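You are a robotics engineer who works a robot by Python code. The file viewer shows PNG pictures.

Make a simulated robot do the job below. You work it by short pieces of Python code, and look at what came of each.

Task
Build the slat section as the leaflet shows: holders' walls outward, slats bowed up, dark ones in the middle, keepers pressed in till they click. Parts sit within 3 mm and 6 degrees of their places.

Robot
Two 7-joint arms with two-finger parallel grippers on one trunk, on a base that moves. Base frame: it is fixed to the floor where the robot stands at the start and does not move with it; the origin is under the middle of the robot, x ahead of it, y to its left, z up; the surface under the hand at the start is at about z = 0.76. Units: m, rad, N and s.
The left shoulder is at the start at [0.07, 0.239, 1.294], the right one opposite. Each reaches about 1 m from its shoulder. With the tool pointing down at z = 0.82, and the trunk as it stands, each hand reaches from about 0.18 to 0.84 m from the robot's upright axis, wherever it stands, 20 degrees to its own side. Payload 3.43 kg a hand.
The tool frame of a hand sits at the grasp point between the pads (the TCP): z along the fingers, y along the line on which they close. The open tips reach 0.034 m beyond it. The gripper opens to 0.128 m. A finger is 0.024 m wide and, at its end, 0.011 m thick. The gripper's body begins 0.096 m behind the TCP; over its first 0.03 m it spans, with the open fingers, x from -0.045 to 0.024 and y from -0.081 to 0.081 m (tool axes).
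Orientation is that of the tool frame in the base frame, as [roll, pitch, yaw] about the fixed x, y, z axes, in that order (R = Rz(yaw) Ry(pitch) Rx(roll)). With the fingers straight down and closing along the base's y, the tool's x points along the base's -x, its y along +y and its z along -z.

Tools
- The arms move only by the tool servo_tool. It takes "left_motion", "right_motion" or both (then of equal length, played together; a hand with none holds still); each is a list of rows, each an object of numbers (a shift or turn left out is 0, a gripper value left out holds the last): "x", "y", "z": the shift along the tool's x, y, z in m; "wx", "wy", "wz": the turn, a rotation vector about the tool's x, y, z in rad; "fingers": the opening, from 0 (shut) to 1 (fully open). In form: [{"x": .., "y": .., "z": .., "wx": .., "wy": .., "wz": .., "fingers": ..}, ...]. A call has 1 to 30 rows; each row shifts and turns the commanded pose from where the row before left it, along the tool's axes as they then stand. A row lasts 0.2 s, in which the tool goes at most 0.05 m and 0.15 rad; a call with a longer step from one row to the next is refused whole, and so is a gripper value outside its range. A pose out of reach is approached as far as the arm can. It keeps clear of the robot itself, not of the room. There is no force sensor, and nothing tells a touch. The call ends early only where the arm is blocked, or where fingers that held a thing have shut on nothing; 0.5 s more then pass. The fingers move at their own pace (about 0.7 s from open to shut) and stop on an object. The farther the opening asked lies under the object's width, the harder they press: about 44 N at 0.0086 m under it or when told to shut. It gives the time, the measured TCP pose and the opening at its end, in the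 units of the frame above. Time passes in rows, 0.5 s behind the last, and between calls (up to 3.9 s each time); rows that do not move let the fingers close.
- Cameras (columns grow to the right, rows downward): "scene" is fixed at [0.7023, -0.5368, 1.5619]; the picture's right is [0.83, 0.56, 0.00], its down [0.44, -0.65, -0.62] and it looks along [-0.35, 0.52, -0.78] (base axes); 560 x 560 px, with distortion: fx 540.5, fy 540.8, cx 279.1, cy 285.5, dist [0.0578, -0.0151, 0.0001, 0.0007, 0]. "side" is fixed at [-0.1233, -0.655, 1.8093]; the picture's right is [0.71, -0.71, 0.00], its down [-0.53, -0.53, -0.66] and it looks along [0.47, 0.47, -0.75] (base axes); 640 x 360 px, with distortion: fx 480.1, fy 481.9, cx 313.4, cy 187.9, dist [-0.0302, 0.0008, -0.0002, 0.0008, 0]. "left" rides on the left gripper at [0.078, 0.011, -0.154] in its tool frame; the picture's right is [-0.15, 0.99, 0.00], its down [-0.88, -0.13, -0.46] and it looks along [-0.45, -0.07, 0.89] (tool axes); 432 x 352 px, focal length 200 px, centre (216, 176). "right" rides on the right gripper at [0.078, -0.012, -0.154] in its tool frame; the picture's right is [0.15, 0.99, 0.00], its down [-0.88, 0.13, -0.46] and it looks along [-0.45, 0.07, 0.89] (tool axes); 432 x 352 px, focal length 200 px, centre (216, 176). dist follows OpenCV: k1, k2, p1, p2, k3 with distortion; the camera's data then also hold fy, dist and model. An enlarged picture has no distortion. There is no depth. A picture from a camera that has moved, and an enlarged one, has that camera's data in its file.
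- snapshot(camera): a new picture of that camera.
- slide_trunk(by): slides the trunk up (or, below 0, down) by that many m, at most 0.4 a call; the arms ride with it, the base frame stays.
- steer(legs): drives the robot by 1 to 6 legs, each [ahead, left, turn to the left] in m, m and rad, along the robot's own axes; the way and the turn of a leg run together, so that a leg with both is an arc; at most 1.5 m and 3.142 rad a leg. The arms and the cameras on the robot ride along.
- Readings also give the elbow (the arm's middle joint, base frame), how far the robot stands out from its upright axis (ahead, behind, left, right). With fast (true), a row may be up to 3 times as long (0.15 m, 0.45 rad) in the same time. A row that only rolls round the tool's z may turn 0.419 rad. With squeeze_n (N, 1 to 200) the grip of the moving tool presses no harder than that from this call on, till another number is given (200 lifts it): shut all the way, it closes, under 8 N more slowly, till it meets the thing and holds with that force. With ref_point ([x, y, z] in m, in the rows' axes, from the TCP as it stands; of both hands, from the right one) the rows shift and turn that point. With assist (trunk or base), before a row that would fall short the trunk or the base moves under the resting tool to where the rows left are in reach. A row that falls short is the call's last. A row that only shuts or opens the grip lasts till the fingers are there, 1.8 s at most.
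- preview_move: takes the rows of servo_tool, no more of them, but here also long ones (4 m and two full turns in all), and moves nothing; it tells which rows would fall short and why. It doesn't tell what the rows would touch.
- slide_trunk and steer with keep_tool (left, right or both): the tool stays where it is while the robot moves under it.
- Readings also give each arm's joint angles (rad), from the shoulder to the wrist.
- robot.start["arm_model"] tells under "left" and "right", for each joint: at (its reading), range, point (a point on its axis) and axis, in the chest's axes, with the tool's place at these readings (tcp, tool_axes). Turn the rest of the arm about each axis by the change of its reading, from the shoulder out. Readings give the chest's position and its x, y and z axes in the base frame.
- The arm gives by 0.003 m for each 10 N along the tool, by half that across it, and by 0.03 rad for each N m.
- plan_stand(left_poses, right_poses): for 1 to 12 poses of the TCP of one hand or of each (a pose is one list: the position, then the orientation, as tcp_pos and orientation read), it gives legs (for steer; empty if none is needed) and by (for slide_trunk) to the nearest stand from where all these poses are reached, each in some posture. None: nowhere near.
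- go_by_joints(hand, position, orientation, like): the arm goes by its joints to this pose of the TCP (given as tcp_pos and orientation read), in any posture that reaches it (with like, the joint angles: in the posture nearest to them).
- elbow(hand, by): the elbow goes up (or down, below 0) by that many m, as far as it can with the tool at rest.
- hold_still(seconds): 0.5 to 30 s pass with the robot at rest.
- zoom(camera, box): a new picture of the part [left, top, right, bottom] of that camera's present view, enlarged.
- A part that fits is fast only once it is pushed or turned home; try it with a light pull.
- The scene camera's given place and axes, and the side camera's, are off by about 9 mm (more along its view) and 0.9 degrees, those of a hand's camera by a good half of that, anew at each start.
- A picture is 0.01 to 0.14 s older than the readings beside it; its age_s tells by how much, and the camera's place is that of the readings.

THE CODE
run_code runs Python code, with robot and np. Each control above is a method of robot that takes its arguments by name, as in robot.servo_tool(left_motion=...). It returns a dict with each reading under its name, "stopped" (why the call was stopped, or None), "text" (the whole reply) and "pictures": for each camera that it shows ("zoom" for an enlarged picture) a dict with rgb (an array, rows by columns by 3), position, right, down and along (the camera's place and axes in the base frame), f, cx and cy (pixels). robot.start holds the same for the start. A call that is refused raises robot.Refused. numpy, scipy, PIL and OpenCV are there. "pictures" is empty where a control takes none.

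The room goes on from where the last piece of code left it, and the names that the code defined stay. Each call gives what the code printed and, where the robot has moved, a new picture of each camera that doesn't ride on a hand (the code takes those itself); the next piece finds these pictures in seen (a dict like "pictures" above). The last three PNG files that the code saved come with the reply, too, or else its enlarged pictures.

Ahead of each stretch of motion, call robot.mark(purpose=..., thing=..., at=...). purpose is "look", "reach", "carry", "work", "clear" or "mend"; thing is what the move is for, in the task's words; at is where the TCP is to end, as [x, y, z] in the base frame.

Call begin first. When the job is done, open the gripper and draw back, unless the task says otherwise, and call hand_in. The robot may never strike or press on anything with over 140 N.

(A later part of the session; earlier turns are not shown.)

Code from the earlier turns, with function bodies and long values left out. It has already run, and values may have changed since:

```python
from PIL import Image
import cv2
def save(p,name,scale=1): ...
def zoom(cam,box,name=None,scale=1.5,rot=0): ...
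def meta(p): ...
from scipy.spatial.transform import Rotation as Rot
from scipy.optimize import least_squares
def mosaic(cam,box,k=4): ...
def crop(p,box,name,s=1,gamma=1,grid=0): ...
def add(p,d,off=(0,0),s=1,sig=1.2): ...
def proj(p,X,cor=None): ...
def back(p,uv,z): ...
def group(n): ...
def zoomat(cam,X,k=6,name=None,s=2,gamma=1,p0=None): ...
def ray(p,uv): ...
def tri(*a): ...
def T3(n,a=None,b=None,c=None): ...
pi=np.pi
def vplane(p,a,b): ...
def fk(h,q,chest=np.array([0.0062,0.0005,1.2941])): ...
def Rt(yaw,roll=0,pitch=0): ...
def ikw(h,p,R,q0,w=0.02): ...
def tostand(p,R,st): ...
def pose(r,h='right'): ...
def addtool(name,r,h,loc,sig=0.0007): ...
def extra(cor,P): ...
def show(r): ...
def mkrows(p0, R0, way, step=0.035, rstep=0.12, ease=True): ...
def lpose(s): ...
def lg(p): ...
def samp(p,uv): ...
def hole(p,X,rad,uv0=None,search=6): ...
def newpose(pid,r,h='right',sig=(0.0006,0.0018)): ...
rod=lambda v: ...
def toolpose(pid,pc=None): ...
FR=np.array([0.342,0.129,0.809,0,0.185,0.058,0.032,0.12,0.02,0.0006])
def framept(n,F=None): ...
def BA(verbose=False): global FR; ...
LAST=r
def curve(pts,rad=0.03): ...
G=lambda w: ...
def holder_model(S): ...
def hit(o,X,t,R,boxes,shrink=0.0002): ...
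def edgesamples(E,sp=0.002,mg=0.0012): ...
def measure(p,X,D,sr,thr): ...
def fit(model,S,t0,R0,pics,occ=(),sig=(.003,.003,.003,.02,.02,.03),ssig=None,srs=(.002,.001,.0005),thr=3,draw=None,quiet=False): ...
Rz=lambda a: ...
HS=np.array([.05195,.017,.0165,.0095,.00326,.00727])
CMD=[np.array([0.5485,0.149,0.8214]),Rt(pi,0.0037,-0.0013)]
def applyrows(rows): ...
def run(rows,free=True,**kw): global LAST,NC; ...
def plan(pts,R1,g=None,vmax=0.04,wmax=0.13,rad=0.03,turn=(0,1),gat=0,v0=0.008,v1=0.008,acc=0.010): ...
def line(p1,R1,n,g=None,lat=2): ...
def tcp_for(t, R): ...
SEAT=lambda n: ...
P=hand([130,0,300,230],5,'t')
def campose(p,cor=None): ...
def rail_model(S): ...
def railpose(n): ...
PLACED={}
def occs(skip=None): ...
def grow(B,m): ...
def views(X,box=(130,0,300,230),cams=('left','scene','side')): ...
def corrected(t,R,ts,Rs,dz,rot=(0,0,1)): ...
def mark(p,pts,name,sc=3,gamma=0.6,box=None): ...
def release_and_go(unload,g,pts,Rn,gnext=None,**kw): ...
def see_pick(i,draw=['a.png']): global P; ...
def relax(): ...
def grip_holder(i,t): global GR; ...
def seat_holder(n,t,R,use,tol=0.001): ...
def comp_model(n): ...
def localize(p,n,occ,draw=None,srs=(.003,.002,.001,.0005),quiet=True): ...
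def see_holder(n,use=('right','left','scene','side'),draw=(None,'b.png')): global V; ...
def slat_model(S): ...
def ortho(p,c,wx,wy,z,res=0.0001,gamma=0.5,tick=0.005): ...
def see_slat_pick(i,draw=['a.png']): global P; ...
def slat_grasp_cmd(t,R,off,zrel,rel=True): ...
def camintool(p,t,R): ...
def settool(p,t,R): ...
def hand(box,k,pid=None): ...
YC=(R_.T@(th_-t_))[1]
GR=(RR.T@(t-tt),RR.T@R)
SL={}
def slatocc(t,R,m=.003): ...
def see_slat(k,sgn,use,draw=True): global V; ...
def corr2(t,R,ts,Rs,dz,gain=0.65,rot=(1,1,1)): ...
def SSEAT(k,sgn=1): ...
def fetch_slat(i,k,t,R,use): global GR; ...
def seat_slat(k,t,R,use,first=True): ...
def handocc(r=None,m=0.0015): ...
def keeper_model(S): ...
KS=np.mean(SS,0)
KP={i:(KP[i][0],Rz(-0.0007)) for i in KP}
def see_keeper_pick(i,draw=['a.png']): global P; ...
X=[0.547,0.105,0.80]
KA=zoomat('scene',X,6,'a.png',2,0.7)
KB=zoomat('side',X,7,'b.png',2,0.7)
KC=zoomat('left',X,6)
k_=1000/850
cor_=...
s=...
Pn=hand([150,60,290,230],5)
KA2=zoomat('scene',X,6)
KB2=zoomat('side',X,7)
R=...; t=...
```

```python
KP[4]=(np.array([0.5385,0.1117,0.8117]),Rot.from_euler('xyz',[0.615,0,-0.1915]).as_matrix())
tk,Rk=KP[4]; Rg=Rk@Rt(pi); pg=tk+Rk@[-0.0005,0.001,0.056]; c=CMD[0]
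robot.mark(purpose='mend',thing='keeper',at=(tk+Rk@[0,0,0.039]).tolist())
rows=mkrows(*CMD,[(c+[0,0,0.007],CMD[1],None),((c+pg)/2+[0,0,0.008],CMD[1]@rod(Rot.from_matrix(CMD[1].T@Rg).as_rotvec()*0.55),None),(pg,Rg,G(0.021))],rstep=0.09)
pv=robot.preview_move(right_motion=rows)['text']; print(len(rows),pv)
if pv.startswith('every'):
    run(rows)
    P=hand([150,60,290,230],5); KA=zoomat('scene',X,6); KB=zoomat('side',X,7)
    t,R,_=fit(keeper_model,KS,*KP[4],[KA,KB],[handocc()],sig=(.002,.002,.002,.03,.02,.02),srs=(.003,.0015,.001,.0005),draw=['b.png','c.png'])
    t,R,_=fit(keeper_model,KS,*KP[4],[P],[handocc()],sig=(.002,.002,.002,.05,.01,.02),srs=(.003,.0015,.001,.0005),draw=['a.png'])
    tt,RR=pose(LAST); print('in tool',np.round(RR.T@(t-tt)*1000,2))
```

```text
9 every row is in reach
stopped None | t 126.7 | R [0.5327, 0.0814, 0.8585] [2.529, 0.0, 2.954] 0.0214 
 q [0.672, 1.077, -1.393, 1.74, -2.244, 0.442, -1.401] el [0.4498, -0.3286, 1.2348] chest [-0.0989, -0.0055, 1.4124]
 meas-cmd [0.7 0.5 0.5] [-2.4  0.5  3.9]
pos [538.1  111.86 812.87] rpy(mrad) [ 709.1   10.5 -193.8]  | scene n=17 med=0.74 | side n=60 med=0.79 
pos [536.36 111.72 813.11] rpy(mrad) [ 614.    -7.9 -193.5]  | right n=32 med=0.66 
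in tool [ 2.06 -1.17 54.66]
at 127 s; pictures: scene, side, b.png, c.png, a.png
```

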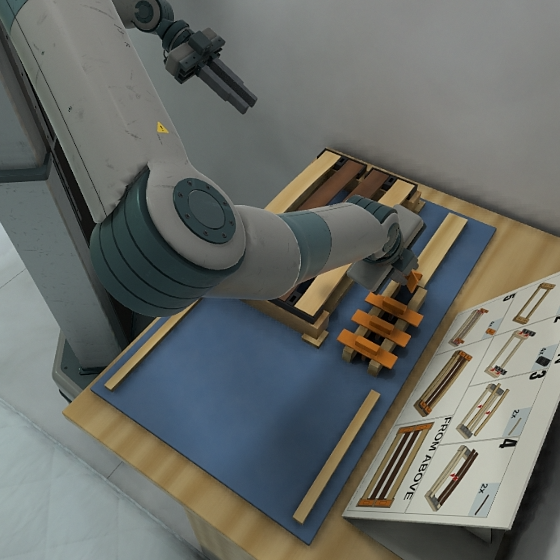

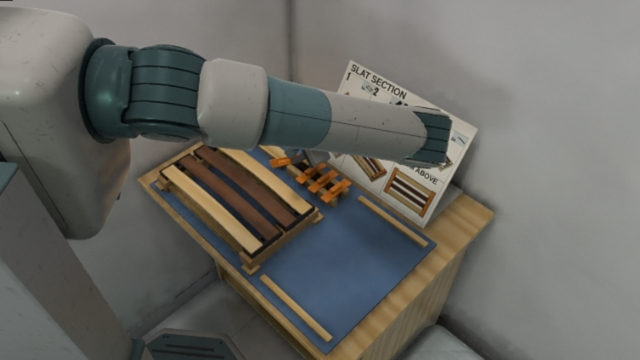

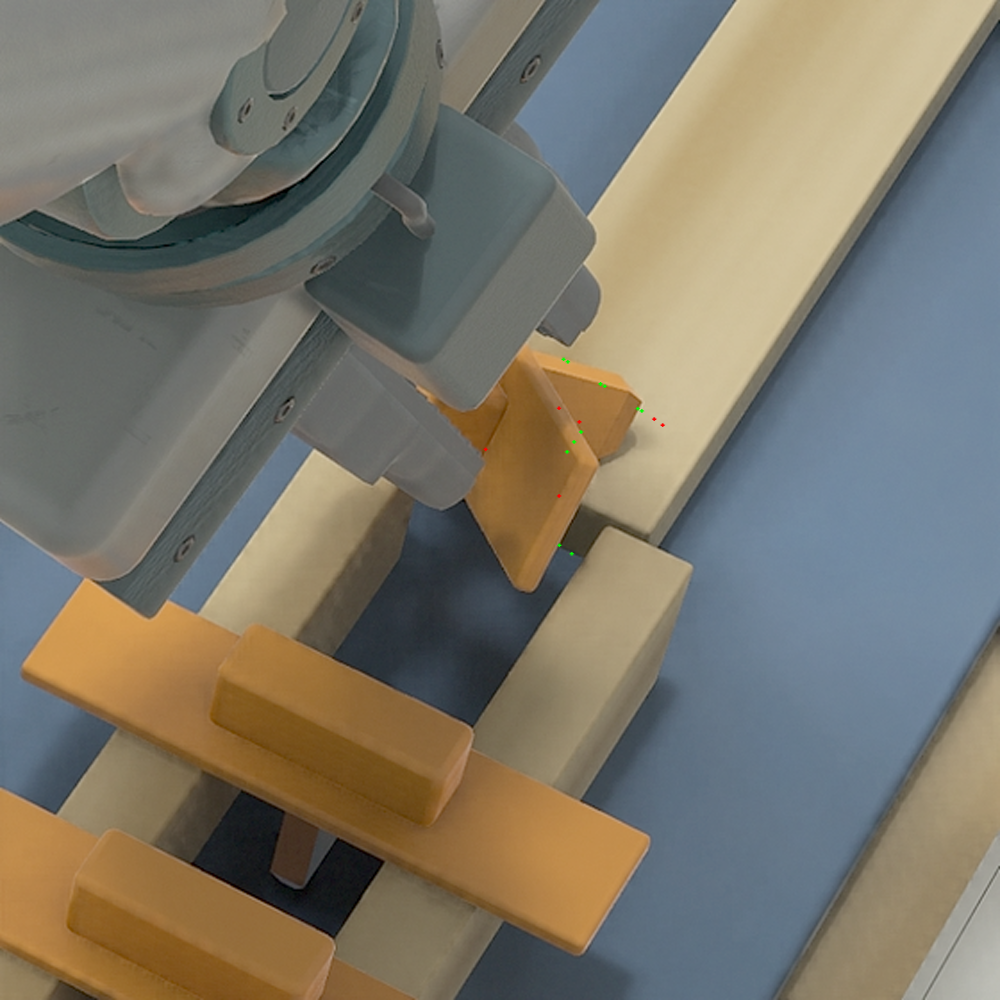

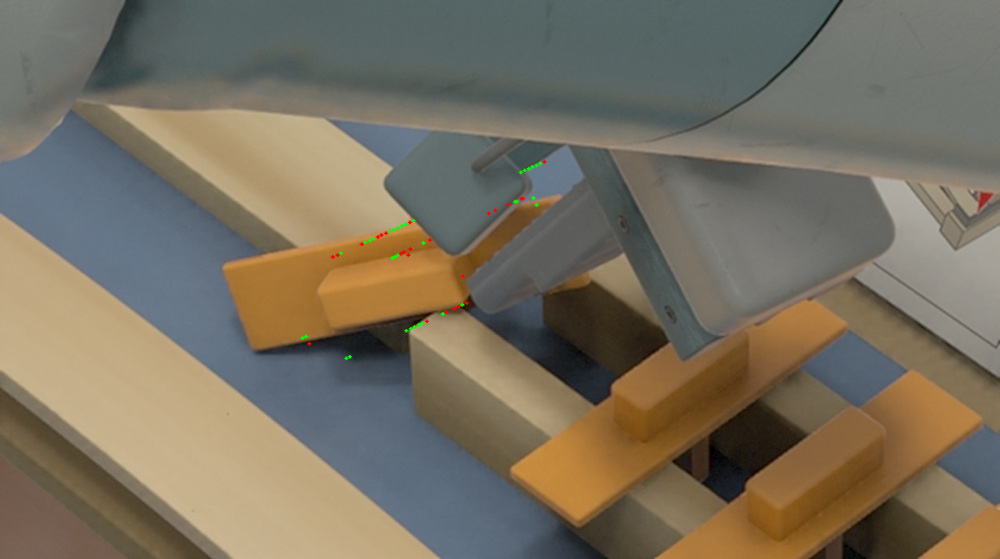

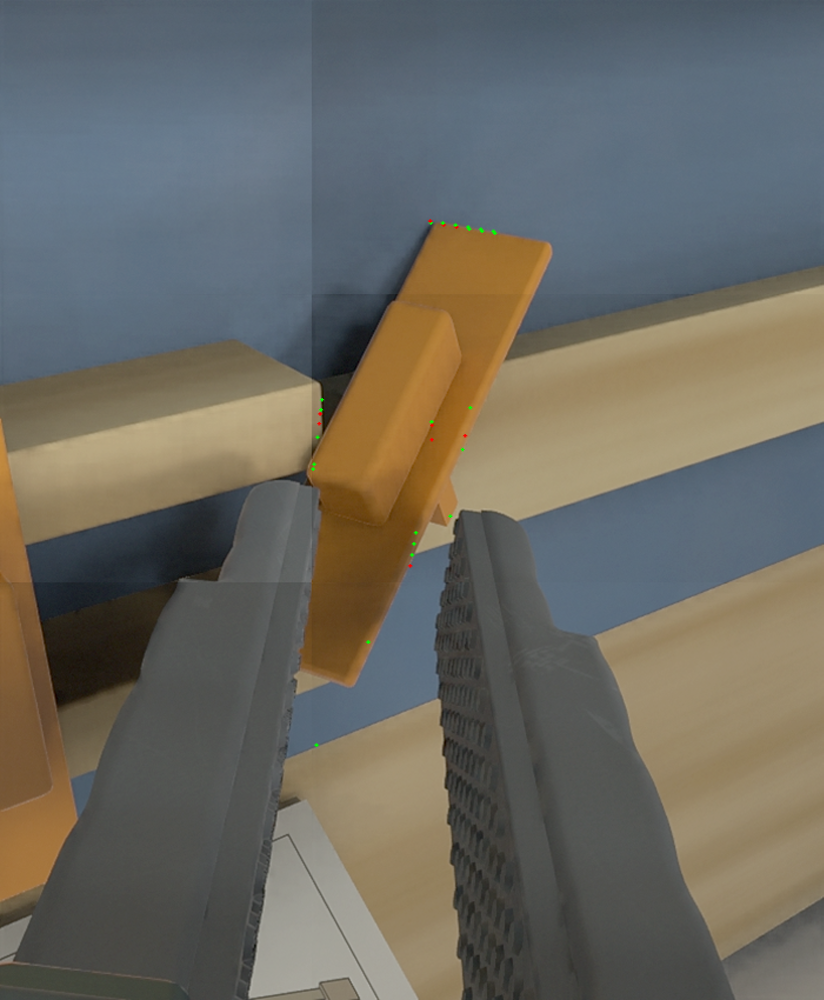

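```python
ka,kb=1000/560,1000/640
cor_=[(KA,(1,1),(598/ka,462/ka)),(KA,(1,-1),(522/ka,594/ka)),(KB,(-1,-1),(253/kb,352/kb)),(KB,(-1,1),(221/kb,265/kb)),(P,(-1,-1),(434/k_,222/k_)),(P,(-1,1),(552/k_,243/k_)),(P,(1,1),(353/k_,686/k_))]
s=least_squares(lambda x:np.concatenate([proj(p,x[:3]+rod(x[3:])@[a*.05,b*.013,-.001])-uv for p,(a,b),uv in cor_]),[.53,.11,.81,.7,0,-.4],x_scale=[.001]*3+[.02]*3); print(s.x,np.round(s.fun,1))
t,R,_=fit(keeper_model,KS,s.x[:3],rod(s.x[3:]),[P,KA,KB],[handocc()],sig=(.002,.002,.002,.05,.05,.05),srs=(.002,.0015,.001,.0005))
LAST=robot.hold_still(seconds=1); show(LAST)
P=hand([150,60,290,230],5); KA=zoomat('scene',X,6); KB=zoomat('side',X,7)
t,R,_=fit(keeper_model,KS,t,R,[P,KA,KB],[handocc()],sig=(.002,.002,.002,.05,.05,.05),srs=(.003,.002,.0015,.001,.0005),draw=['a.png','b.png','c.png'])
print(R)
for n,v in dict(peg=(0,-.006,-.029),mm=(-.05,-.013,-.003),pm=(.05,-.013,-.003),mid=(0,-.013,0)).items(): print(n,t+R@v)
```

```text
[ 0.52934306  0.12595746  0.79862238  0.94031525 -0.7945783  -0.55154706] [-2.6  1.6  0.2  1.5  0.1  2.5  0.6  3.4  1.5 -0.2  1.5  1.4  2.7  1. ]
pos [529.17 124.82 800.05] rpy(mrad) [1235.2 -367.9 -879.2]  | right n=85 med=0.57 | scene n=62 med=0.61 | side n=110 med=0.51 
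stopped None | t 127.7 | R [0.5325, 0.0817, 0.8584] [2.529, 0.0, 2.954] 0.0214 
 q [0.672, 1.075, -1.393, 1.74, -2.246, 0.443, -1.4] el [0.4484, -0.332, 1.2357] chest [-0.0989, -0.0054, 1.4124]
pos [529.19 124.77 800.15] rpy(mrad) [1237.  -368.7 -879.9]  | right n=86 med=0.55 | scene n=65 med=0.62 | side n=107 med=0.48 
[[ 0.59442179  0.03550355 -0.8033693 ]
 [-0.71888681  0.4711565  -0.51109031]
 [ 0.36036715  0.88133481  0.30558873]]
peg [0.55227366 0.13676469 0.78600277]
mm [0.50141645 0.15612259 0.76976037]
pm [0.56085863 0.08423391 0.80579709]
mid [0.52872743 0.11864498 0.7886955 ]
at 128 s; pictures: scene, side, a.png, b.png, c.png
```

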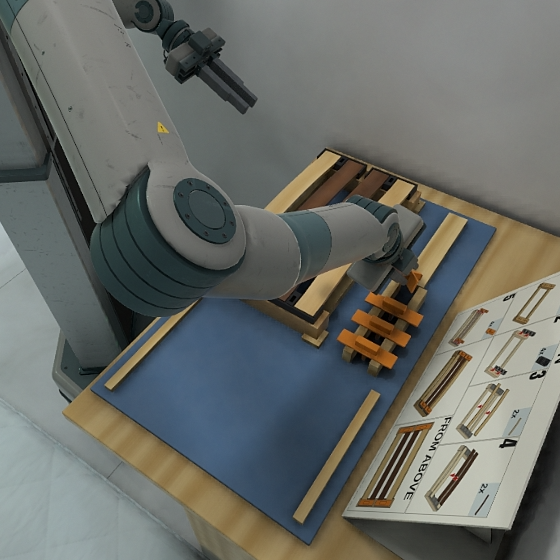

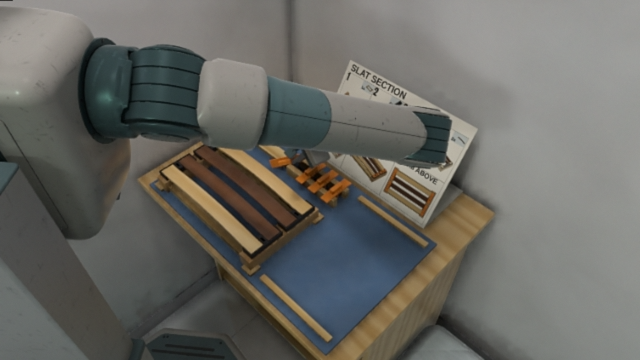

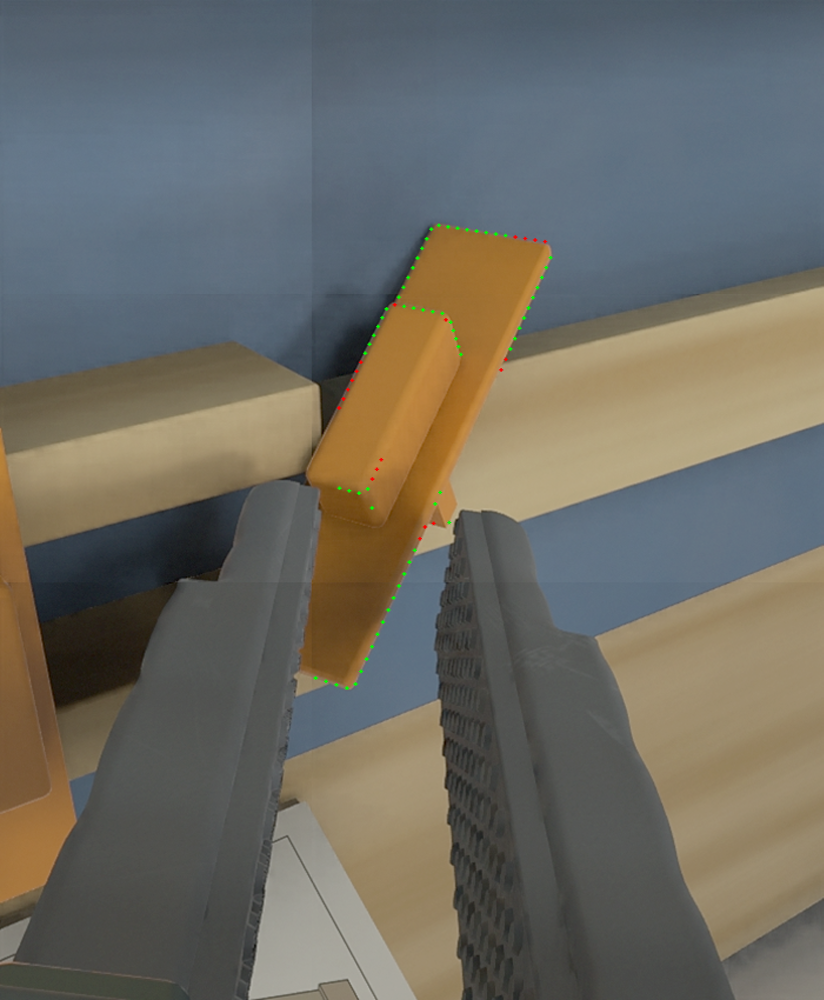

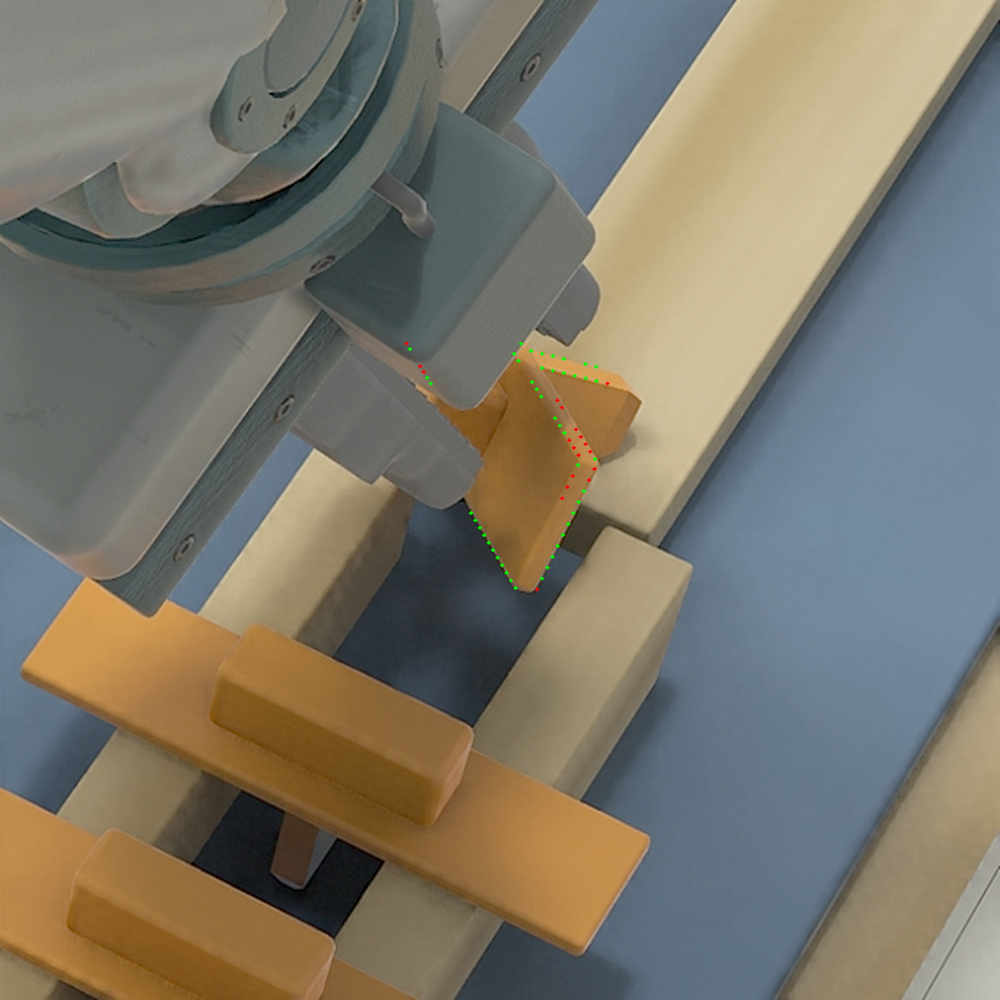

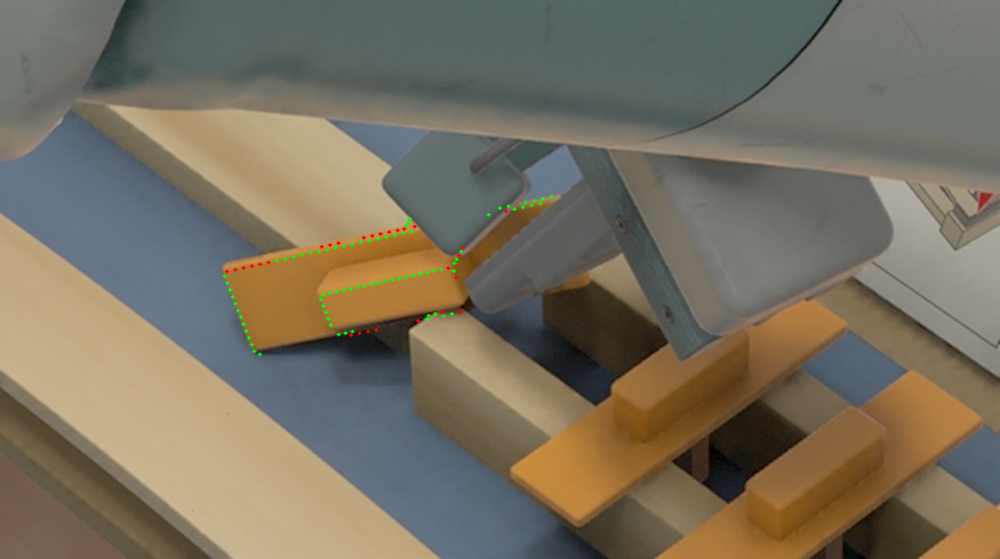

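```python
KP[4]=(t,R)
c=CMD[0]; g=KP[3][0]
robot.mark(purpose='reach',thing='keeper',at=[g[0],g[1],0.84])
rows=plan([c+[0,-0.006,0.022],[g[0],g[1],0.885],[g[0],g[1],0.868]],Rt(pi),G(0.024),rad=0.012,turn=(0.2,0.85),v0=0.004,v1=0.004,acc=0.006,wmax=0.1,gat=0.3); print(len(rows))
run(rows)
t,R=see_keeper_pick(3)
```

```text
10
stopped None | t 130.7 | R [0.5469, 0.0375, 0.8677] [3.135, 0.003, 3.139] 0.0241 
 q [0.969, 0.958, -1.559, 1.663, -1.991, 1.131, -1.651] el [0.4898, -0.2607, 1.2565] chest [-0.0986, -0.005, 1.4128]
 meas-cmd [-0.4 -0.6 -0.3] [ 6.6 -3.  -2.6]
pos [546.87  36.85 805.78] rpy(mrad) [-0.5  1.   1.2]  | right n=159 med=0.47 
in tool [ 0.22 -1.06 61.91]
at 131 s; pictures: scene, side, a.png
```

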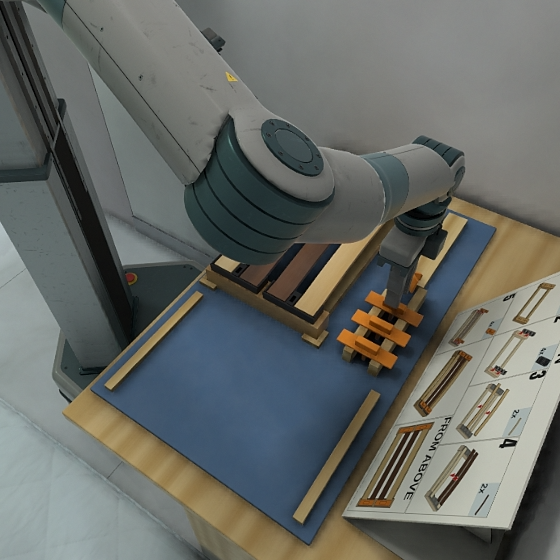

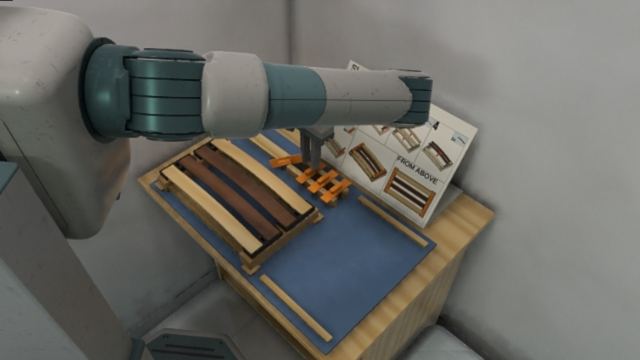

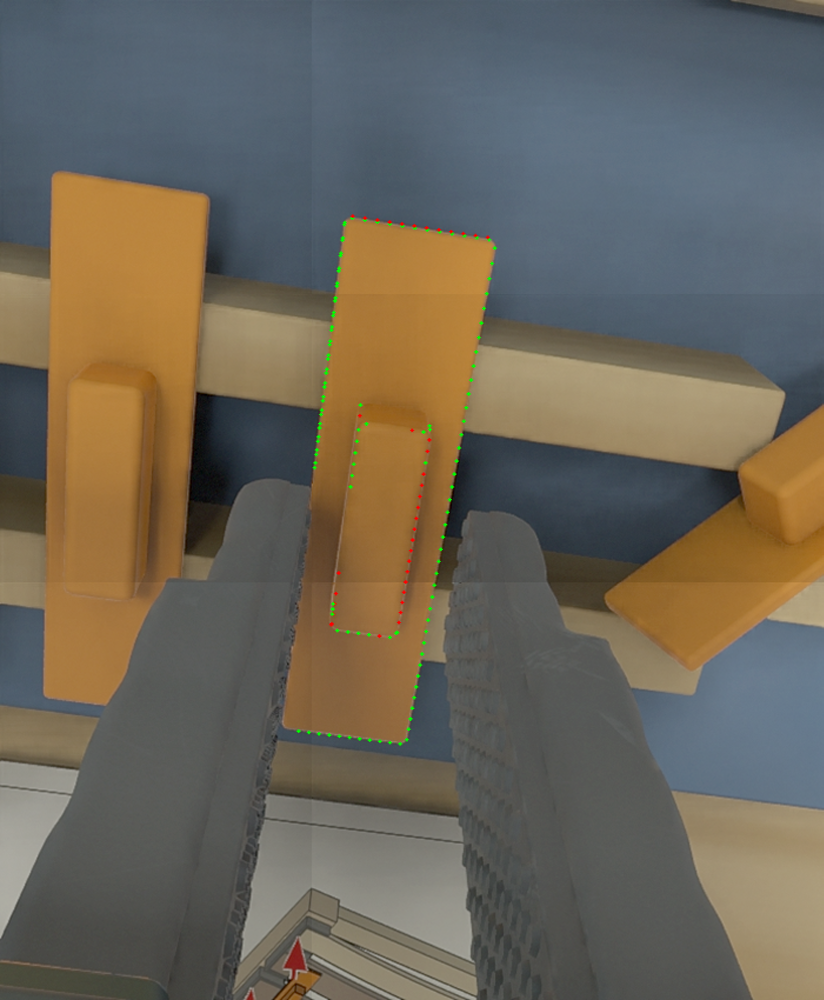

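```python
def grip_keeper(i,t,R):
    global GR
    tt,RR=pose(LAST); d=t-RR@[0,YC,0]-tt; d[:2]*=0.6; p1=CMD[0]+d+relax(); p1[2]=0.8412
    run(line(p1,CMD[1],4,lat=2),free=False)
    t,R=see_keeper_pick(i); tt,RR=pose(LAST)
    if np.abs((RR.T@(t-tt))[:2]).max()>0.003: return False
    run([{'fingers':0.0}],free=False); t,R=see_keeper_pick(i)
    tt,RR=pose(LAST); GR=(RR.T@(t-tt),RR.T@R)
    return 0.009<LAST['right_grip_width']<0.014
print(grip_keeper(3,t,R))
```

```text
stopped None | t 132.0 | R [0.5481, 0.0399, 0.8424] [3.137, 0.003, 3.139] 0.0241 
 q [0.935, 0.929, -1.564, 1.602, -2.005, 1.089, -1.67] el [0.4868, -0.2513, 1.2432] chest [-0.0982, -0.0057, 1.4139]
 meas-cmd [1.  2.  1.2] [ 3.6 -2.6 -2.2]
pos [546.99  38.35 806.12] rpy(mrad) [0.6 0.7 0.2]  | right n=161 med=0.47 
in tool [ 1.21 -1.72 36.27]
stopped None | t 132.5 | R [0.5479, 0.04, 0.8422] [3.137, 0.001, 3.139] 0.0115 
 q [0.935, 0.927, -1.564, 1.6, -2.004, 1.089, -1.67] el [0.4868, -0.2513, 1.2432] chest [-0.0983, -0.0058, 1.4139]
 meas-cmd [0.8 2.1 1. ] [ 3.6 -0.6 -2.2]
pos [546.84  39.38 806.11] rpy(mrad) [ 0.2  0.2 -2.9]  | right n=112 med=0.49 
in tool [ 1.09 -0.79 36.08]
True
at 133 s; pictures: scene, side, a.png
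```

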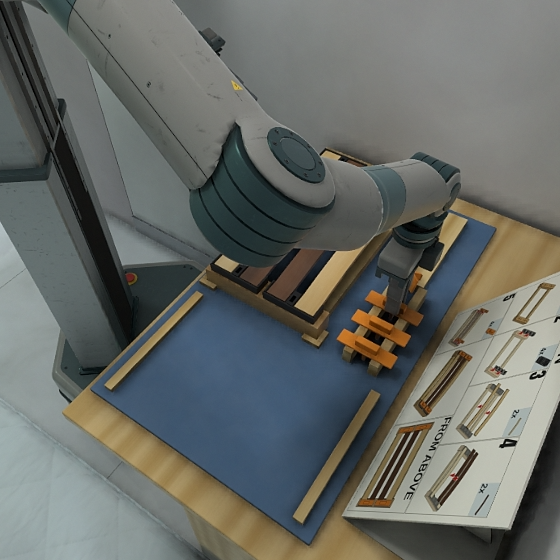

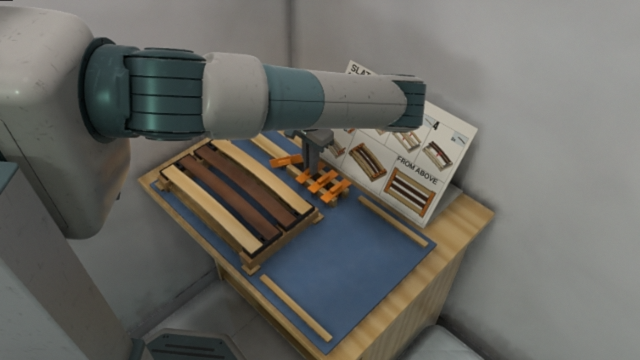

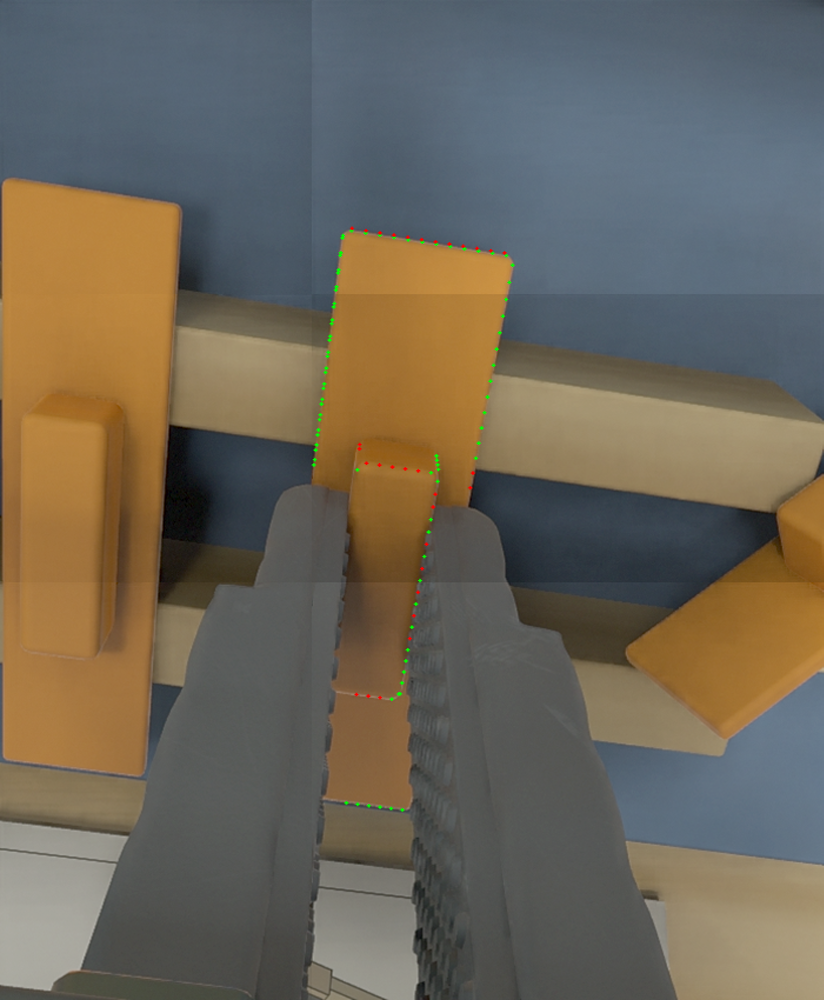

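```python
def KSEAT(n): return framept(n)+[0,0,0.0195],Rz(FR[3])
KBOX=[((-.05,-.013,-.003),(.05,.013,0)),((-.02,-.006,0),(.02,.006,.014)),((-.003,-.007,-.03),(.003,.007,0))]
KD={}
def tile(names,h=600,w=380):
    import os
    ims=[np.array(Image.open(n)) for n in names]; ims=[cv2.resize(i,(int(i.shape[1]*h/i.shape[0]),h),interpolation=cv2.INTER_AREA) for i in ims]; ims=[i[:,max(0,i.shape[1]//2-w):i.shape[1]//2+w] for i in ims]
    for n in names: os.remove(n)
    for j,nm in enumerate('abc'):
        if ims[2*j:2*j+2]: Image.fromarray(np.hstack(ims[2*j:2*j+2])).save(nm+'.png')
def slatoccs(): return [(*SSEAT(k),np.array([((-.197,-.019,-.008),(.197,.019,0)),((-.15,-.019,-.006),(.15,.019,.005)),((-.125,-.019,-.003),(.125,.019,.012))])) for k in SL]
def see_keeper(n,use,guess=None,flip=False):
    global V
    tt,RR=pose(LAST); t,R=(tt+RR@GR[0],RR@GR[1]) if guess is None else guess; ts,Rs=KSEAT(n); V={}
    if flip: Rs=Rs@Rz(pi)
    oth=slatoccs()+[(*KSEAT(k),grow(KBOX[:2],.001)) for k in KD if k!=n]
    for c in use:
        V[c]=hand((130,0,300,230),5) if c=='right' else zoomat(c,ts+[0,0,0.008],6)
        print(c,np.round(localize(V[c],n[0],[handocc(m=.002),(t,R,grow(KBOX,.0025))]+oth)*1000,1),end=' ')
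    print()
    oc=[handocc(m=.002)]+oth+[(*SEAT(k),holder_model(HS)[0]) for k in PLACED]+[(*railpose(n[0]),rail_model(0)[0])]
    t,R,_=fit(keeper_model,KS,t,R,[V[c] for c in use],oc,sig=(.002,.002,.002,.006,.006,.01),srs=(.003,.002,.0015,.001,.0005),draw=['v%d.png'%i for i in range(len(use))])
    tile(['v%d.png'%i for i in range(len(use))],700,400)
    print('ERR',np.round((t-ts)*1000,2),np.round(Rot.from_matrix(R@Rs.T).as_rotvec()*1000,1),'tip',np.round((t+R@[0,0,-.03]-ts+[0,0,.003])*1000,2)); return t,R
def carry_keeper(n):
    pt,Rr=tcp_for(*KSEAT(n)); c=CMD[0]
    robot.mark(purpose='carry',thing='keeper',at=pt.tolist())
    rows=plan([[c[0],c[1],0.918],[pt[0],pt[1],0.921],pt+[0,0,0.034]],Rr,turn=(0.2,0.8),rad=0.02,v0=0.005,v1=0.003,acc=0.008)
    pv=robot.preview_move(right_motion=rows[:30])['text']; print(len(rows),pv)
    if pv.startswith('every'): run(rows); return True
if carry_keeper('B5'): t,R=see_keeper('B5',('right','left','scene'))
```

```text
15 every row is in reach
stopped None | t 136.7 | R [0.4026, 0.3145, 0.901] [3.137, 0.001, 3.139] 0.0115 
 q [1.073, 0.365, -1.553, 1.484, -2.03, 1.374, -1.29] el [0.4617, -0.0096, 1.2199] chest [-0.1014, -0.0045, 1.4153]
 meas-cmd [ 1.2 -0.4  1.9] [ 0.2  0.2 -2.5]
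right [ 0.1 -1.4  0.6] left [-0.4  0.5 -1.5] scene [-0.1  0.5  0.1] 
pos [401.61 315.71 864.07] rpy(mrad) [9.2 3.9 6.3]  | right n=96 med=0.83 | left n=131 med=0.90 | scene n=137 med=0.36 
ERR [ 1.24  1.39 35.08] [9.2 3.9 6.8] tip [1.12 1.67 8.08]
at 137 s; pictures: scene, side, a.png, b.png
```

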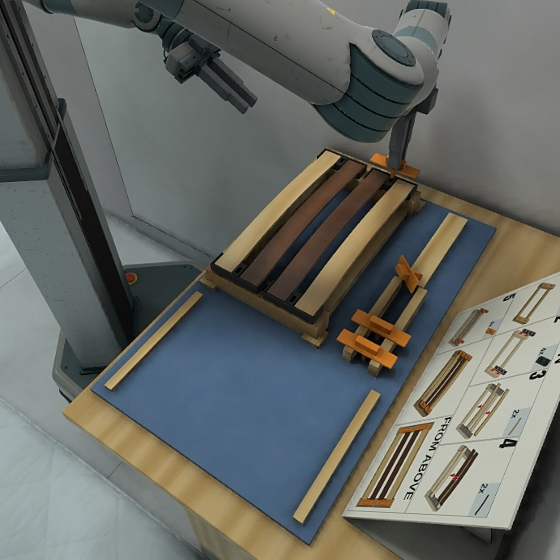

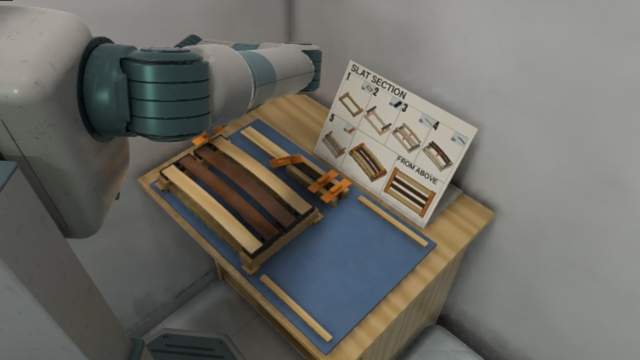

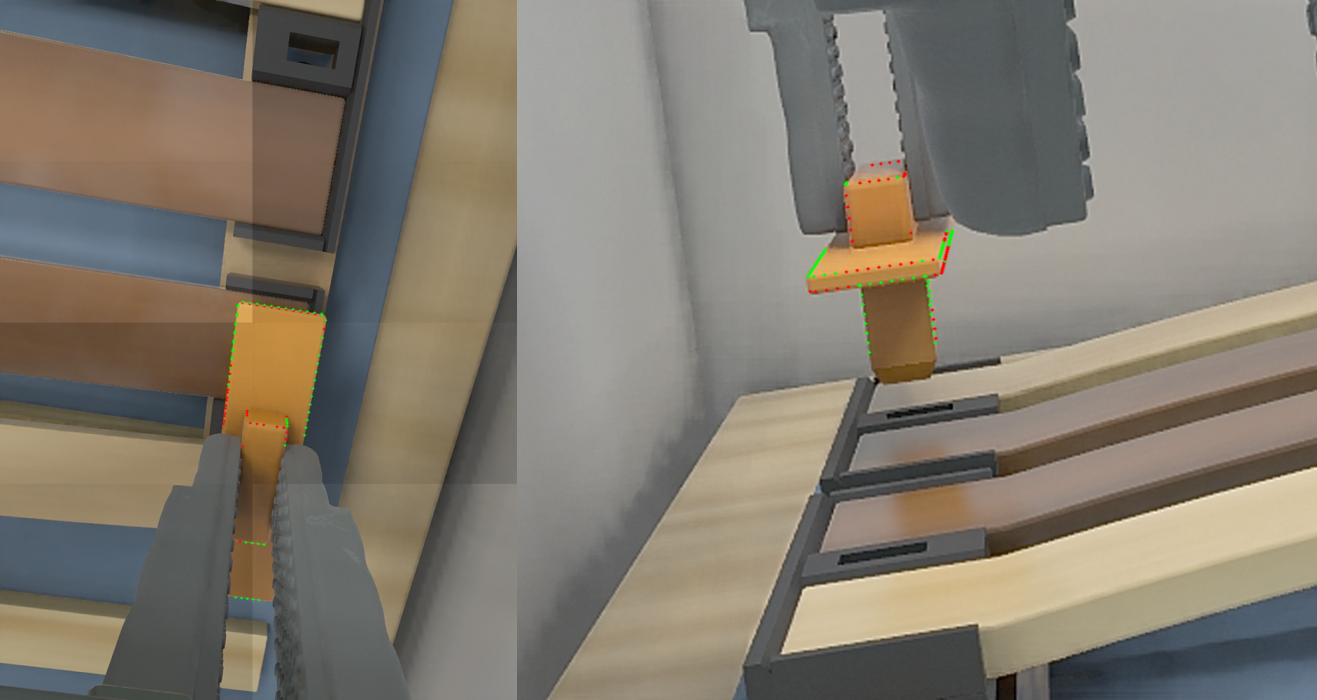

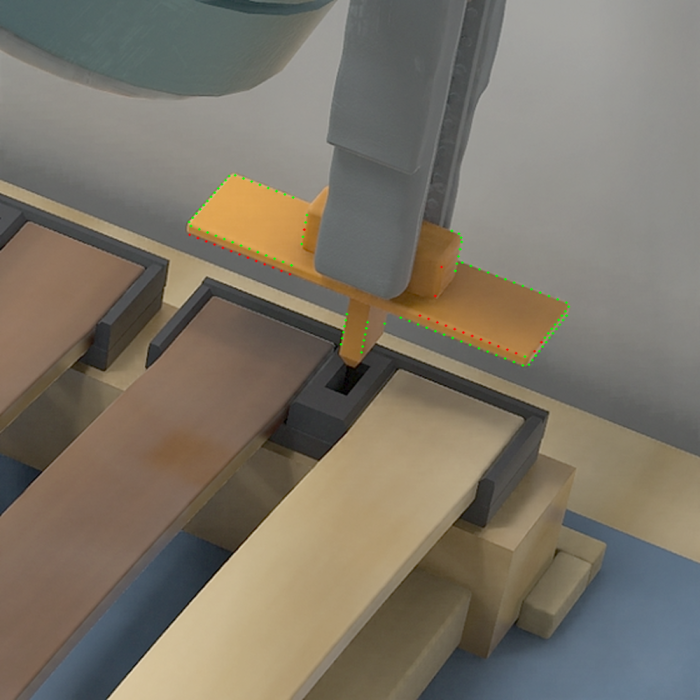

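```python
def closeup(n,t,R,name='c.png'):
    ims=[]; ts,Rs=KSEAT(n); rect=lambda a,b:np.array([[x,y,0] for x in(-a,a) for y in(-b,b)])
    for c,p in V.items():
        if c=='right': continue
        u=proj(p,ts); mark(p,[(rect(.00325,.00725)+ts-[0,0,.003],(255,0,0)),((rect(.003,.007)+[0,0,-.027])@R.T+t,(0,255,0))],'t.png',6,0.6,[u[0]-42,u[1]-42,u[0]+42,u[1]+42]); ims.append(cv2.resize(np.array(Image.open('t.png')),(504,504)))
    import os; os.remove('t.png'); Image.fromarray(np.hstack(ims)).save(name)
def kcorr(n,t,R,dz,gain=0.65,rot=(0.5,0.5,1),flip=False):
    ts,Rs=KSEAT(n); Rs=Rs@Rz(pi) if flip else Rs; tip=t+R@[0,0,-.015]
    return corr2(tip,R,ts-[0,0,.015],Rs,dz,gain,rot)
p1,R1_=kcorr('B5',t,R,0.029); run(line(p1,R1_,2,lat=2),free=False)
UK=('right','left','scene')
t,R=see_keeper('B5',UK); closeup('B5',t,R)
```

```text
stopped None | t 137.5 | R [0.4012, 0.3143, 0.8938] [3.137, 0.001, 3.139] 0.0115 
 q [1.063, 0.361, -1.557, 1.477, -2.039, 1.363, -1.29] el [0.4559, -0.0088, 1.2124] chest [-0.1014, -0.0044, 1.4153]
 meas-cmd [0.4 0.3 0.5] [3.1 1.5 2.3]
right [ 0.6 -0.6  0.6] left [-0.4  0.5 -1.5] scene [-0.1  0.5  0.1] 
pos [399.68 314.71 856.8 ] rpy(mrad) [9.2 3.4 4.3]  | right n=97 med=0.93 | left n=123 med=0.65 | scene n=139 med=0.28 
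ERR [-0.68  0.39 27.81] [9.2 3.4 4.8] tip [-0.79  0.67  0.81]
at 138 s; pictures: scene, side, a.png, b.png, c.png
```

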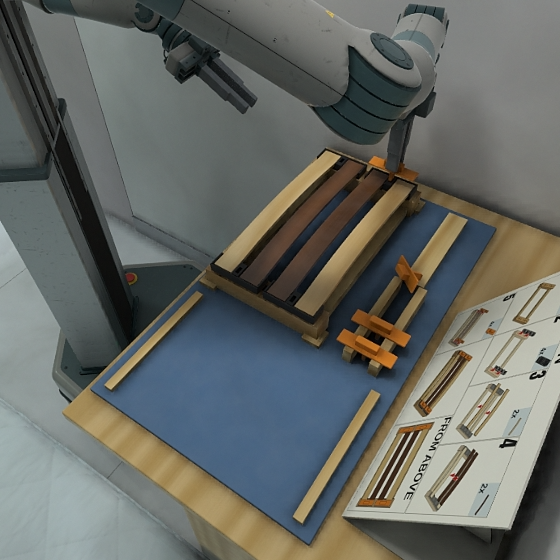

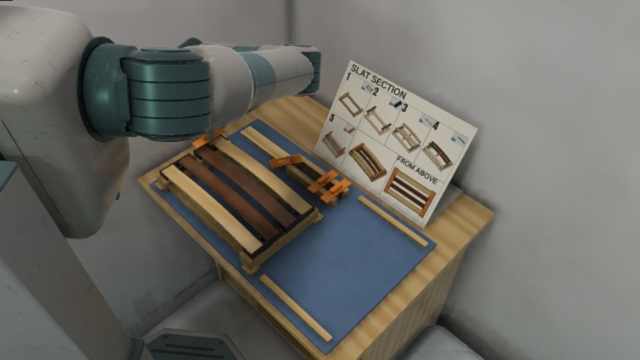

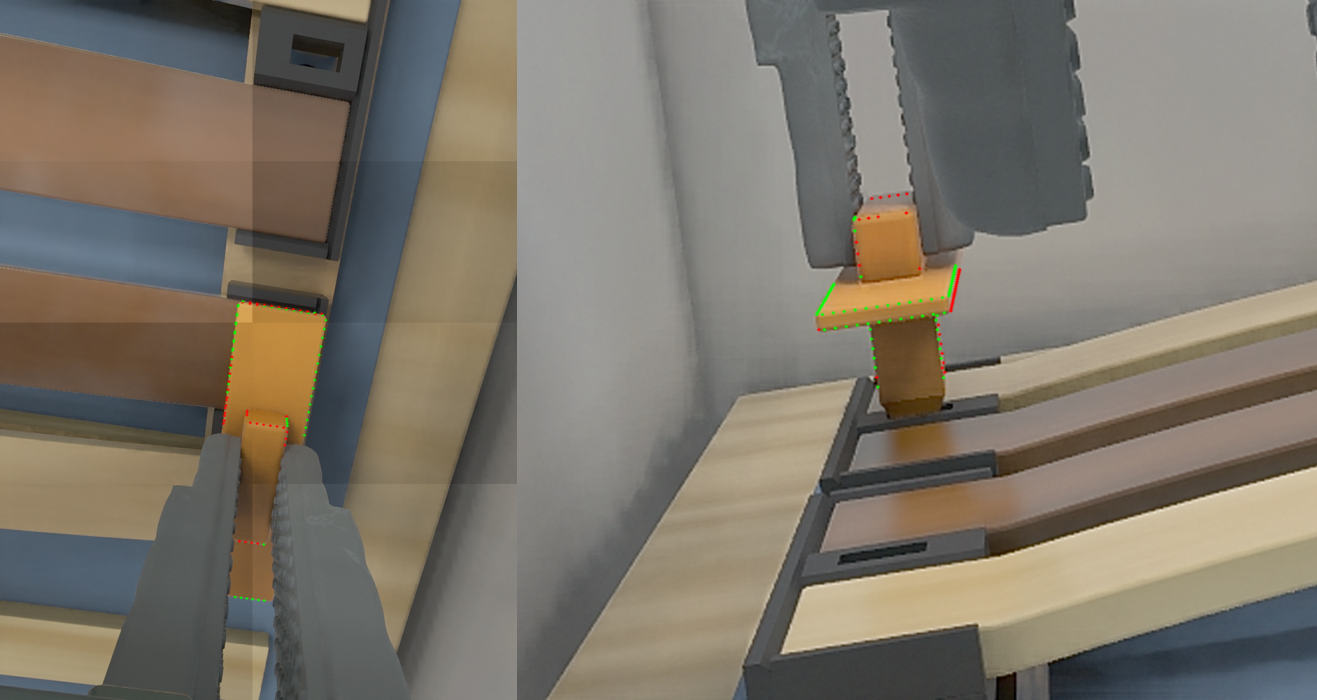

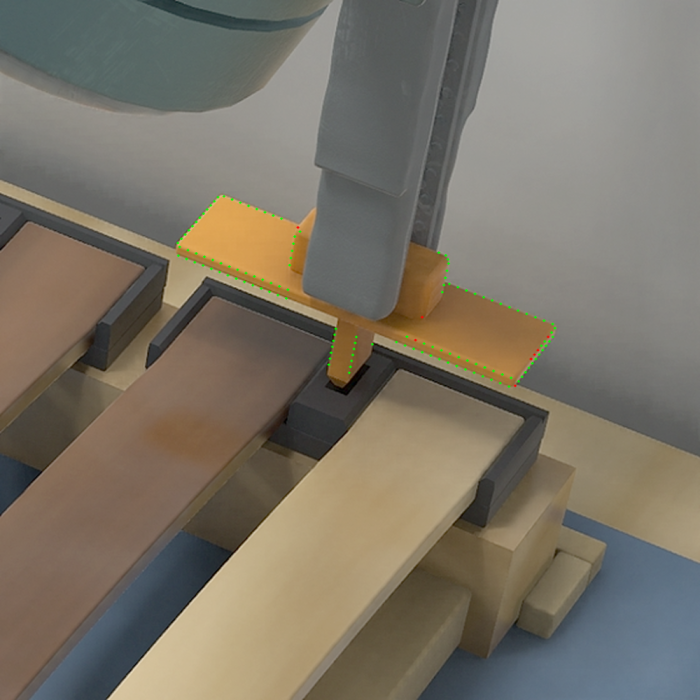

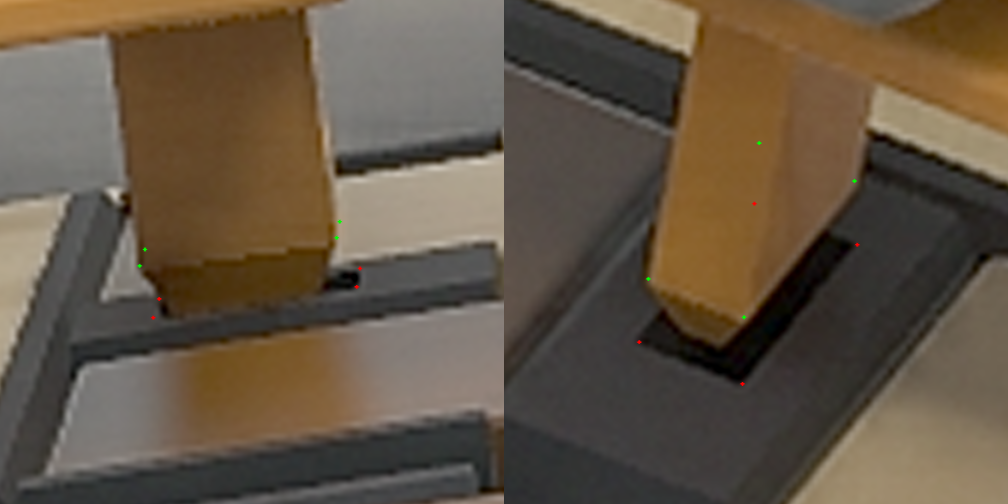

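```python
p1,R1_=kcorr('B5',t,R,0.0,rot=(0,0,0.3))
robot.mark(purpose='work',thing='keeper',at=p1.tolist())
c=CMD[0]; rows=mkrows(*CMD,[([p1[0],p1[1],c[2]-0.002],R1_,None),([p1[0],p1[1],c[2]-0.006],R1_,None),(p1,R1_,None,0.006)])
run(rows,free=False)
t,R=see_keeper('B5',UK)
```

```text
stopped None | t 139.2 | R [0.4005, 0.3144, 0.8662] [-3.14, 0.004, 3.14] 0.0115 
 q [1.033, 0.342, -1.571, 1.41, -2.056, 1.321, -1.318] el [0.4525, -0.0088, 1.2043] chest [-0.1019, -0.0048, 1.4154]
 meas-cmd [-0.7  0.7  0.7] [-3.1 -1.5  4.2]
right [-0.5 -0.6 -0.1] left [-0.4  0.6 -1.5] scene [-0.   0.8  0.1] 
pos [400.38 314.16 829.9 ] rpy(mrad) [-4.3  2.3  0.7]  | right n=93 med=0.58 | left n=93 med=0.54 | scene n=113 med=0.42 
ERR [ 0.02 -0.15  0.91] [-4.3  2.3  1.1] tip [ -0.05  -0.28 -26.09]
at 139 s; pictures: scene, side, a.png, b.png
```

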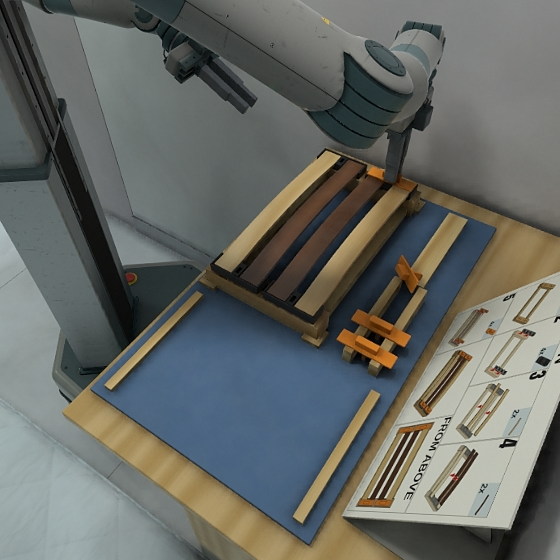

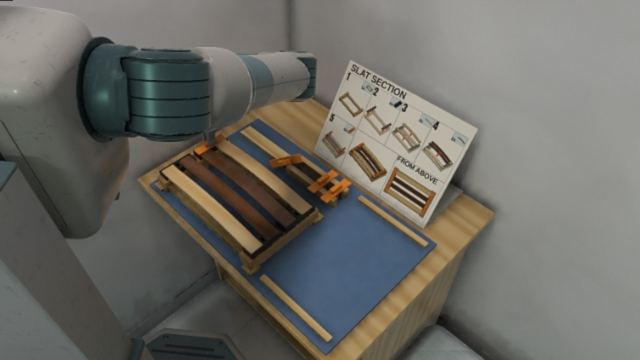

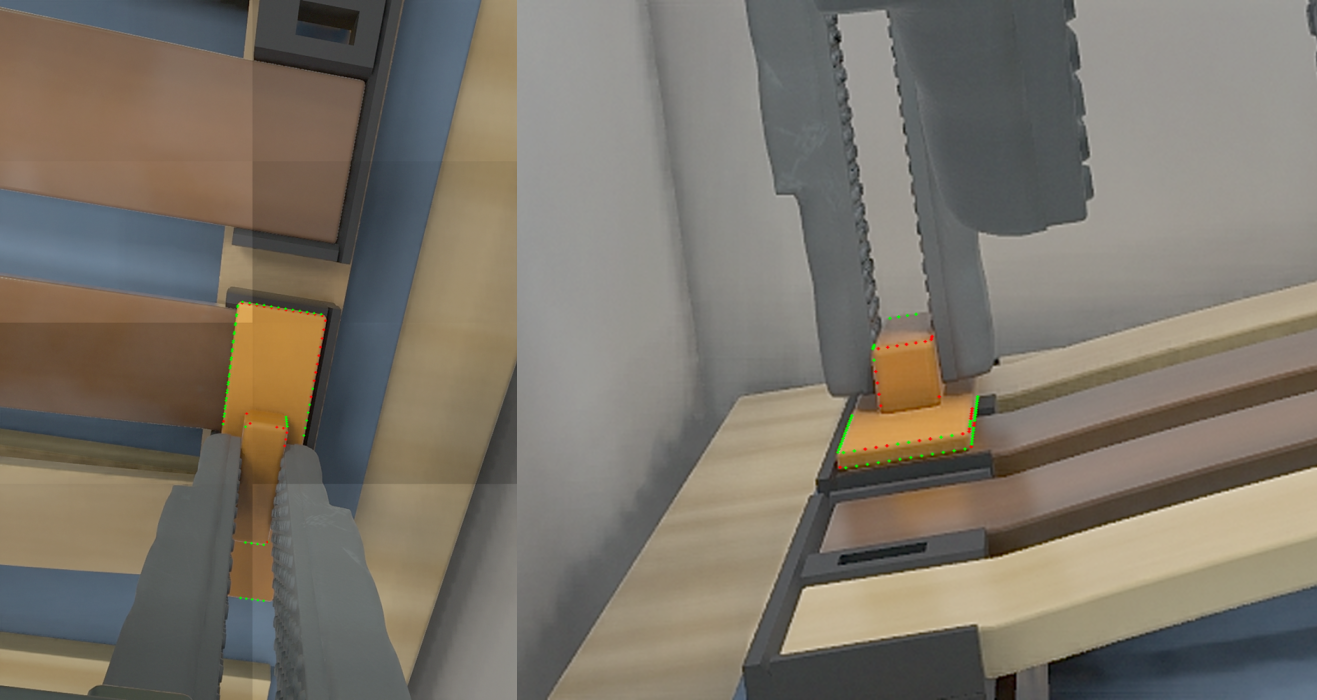

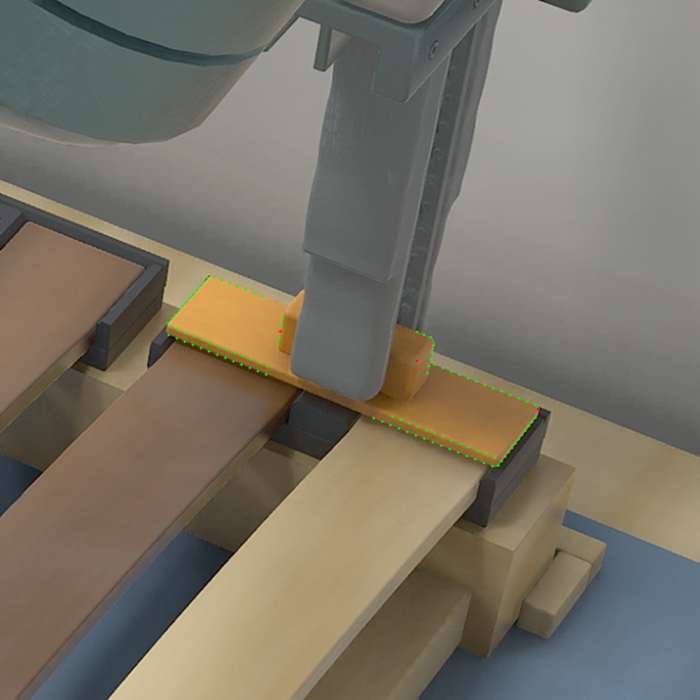

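```python
z0=CMD[0][2]
run(mkrows(*CMD,[(CMD[0]-[0,0,0.0105],CMD[1],None,0.0035)]),free=False)
t,R=see_keeper('B5',UK); Vp=V
```

```text
stopped None | t 140.2 | R [0.4005, 0.3144, 0.8662] [-3.14, 0.005, 3.14] 0.0115 
 q [1.033, 0.337, -1.571, 1.398, -2.053, 1.318, -1.328] el [0.4515, -0.0034, 1.2021] chest [-0.1047, -0.0059, 1.4139]
 meas-cmd [-0.7  0.7 11.2] [-3.1 -2.5  4.2]
right [-0.4 -0.6 -0.1] left [-0.3  1.1 -0.8] scene [-0.   0.8  0.1] 
pos [400.35 314.09 829.73] rpy(mrad) [-1.9  0.7 -0.9]  | right n=97 med=0.68 | left n=97 med=0.56 | scene n=113 med=0.29 
ERR [-0.01 -0.23  0.74] [-1.9  0.7 -0.4] tip [ -0.03  -0.28 -26.26]
at 140 s; pictures: scene, side, a.png, b.png
```

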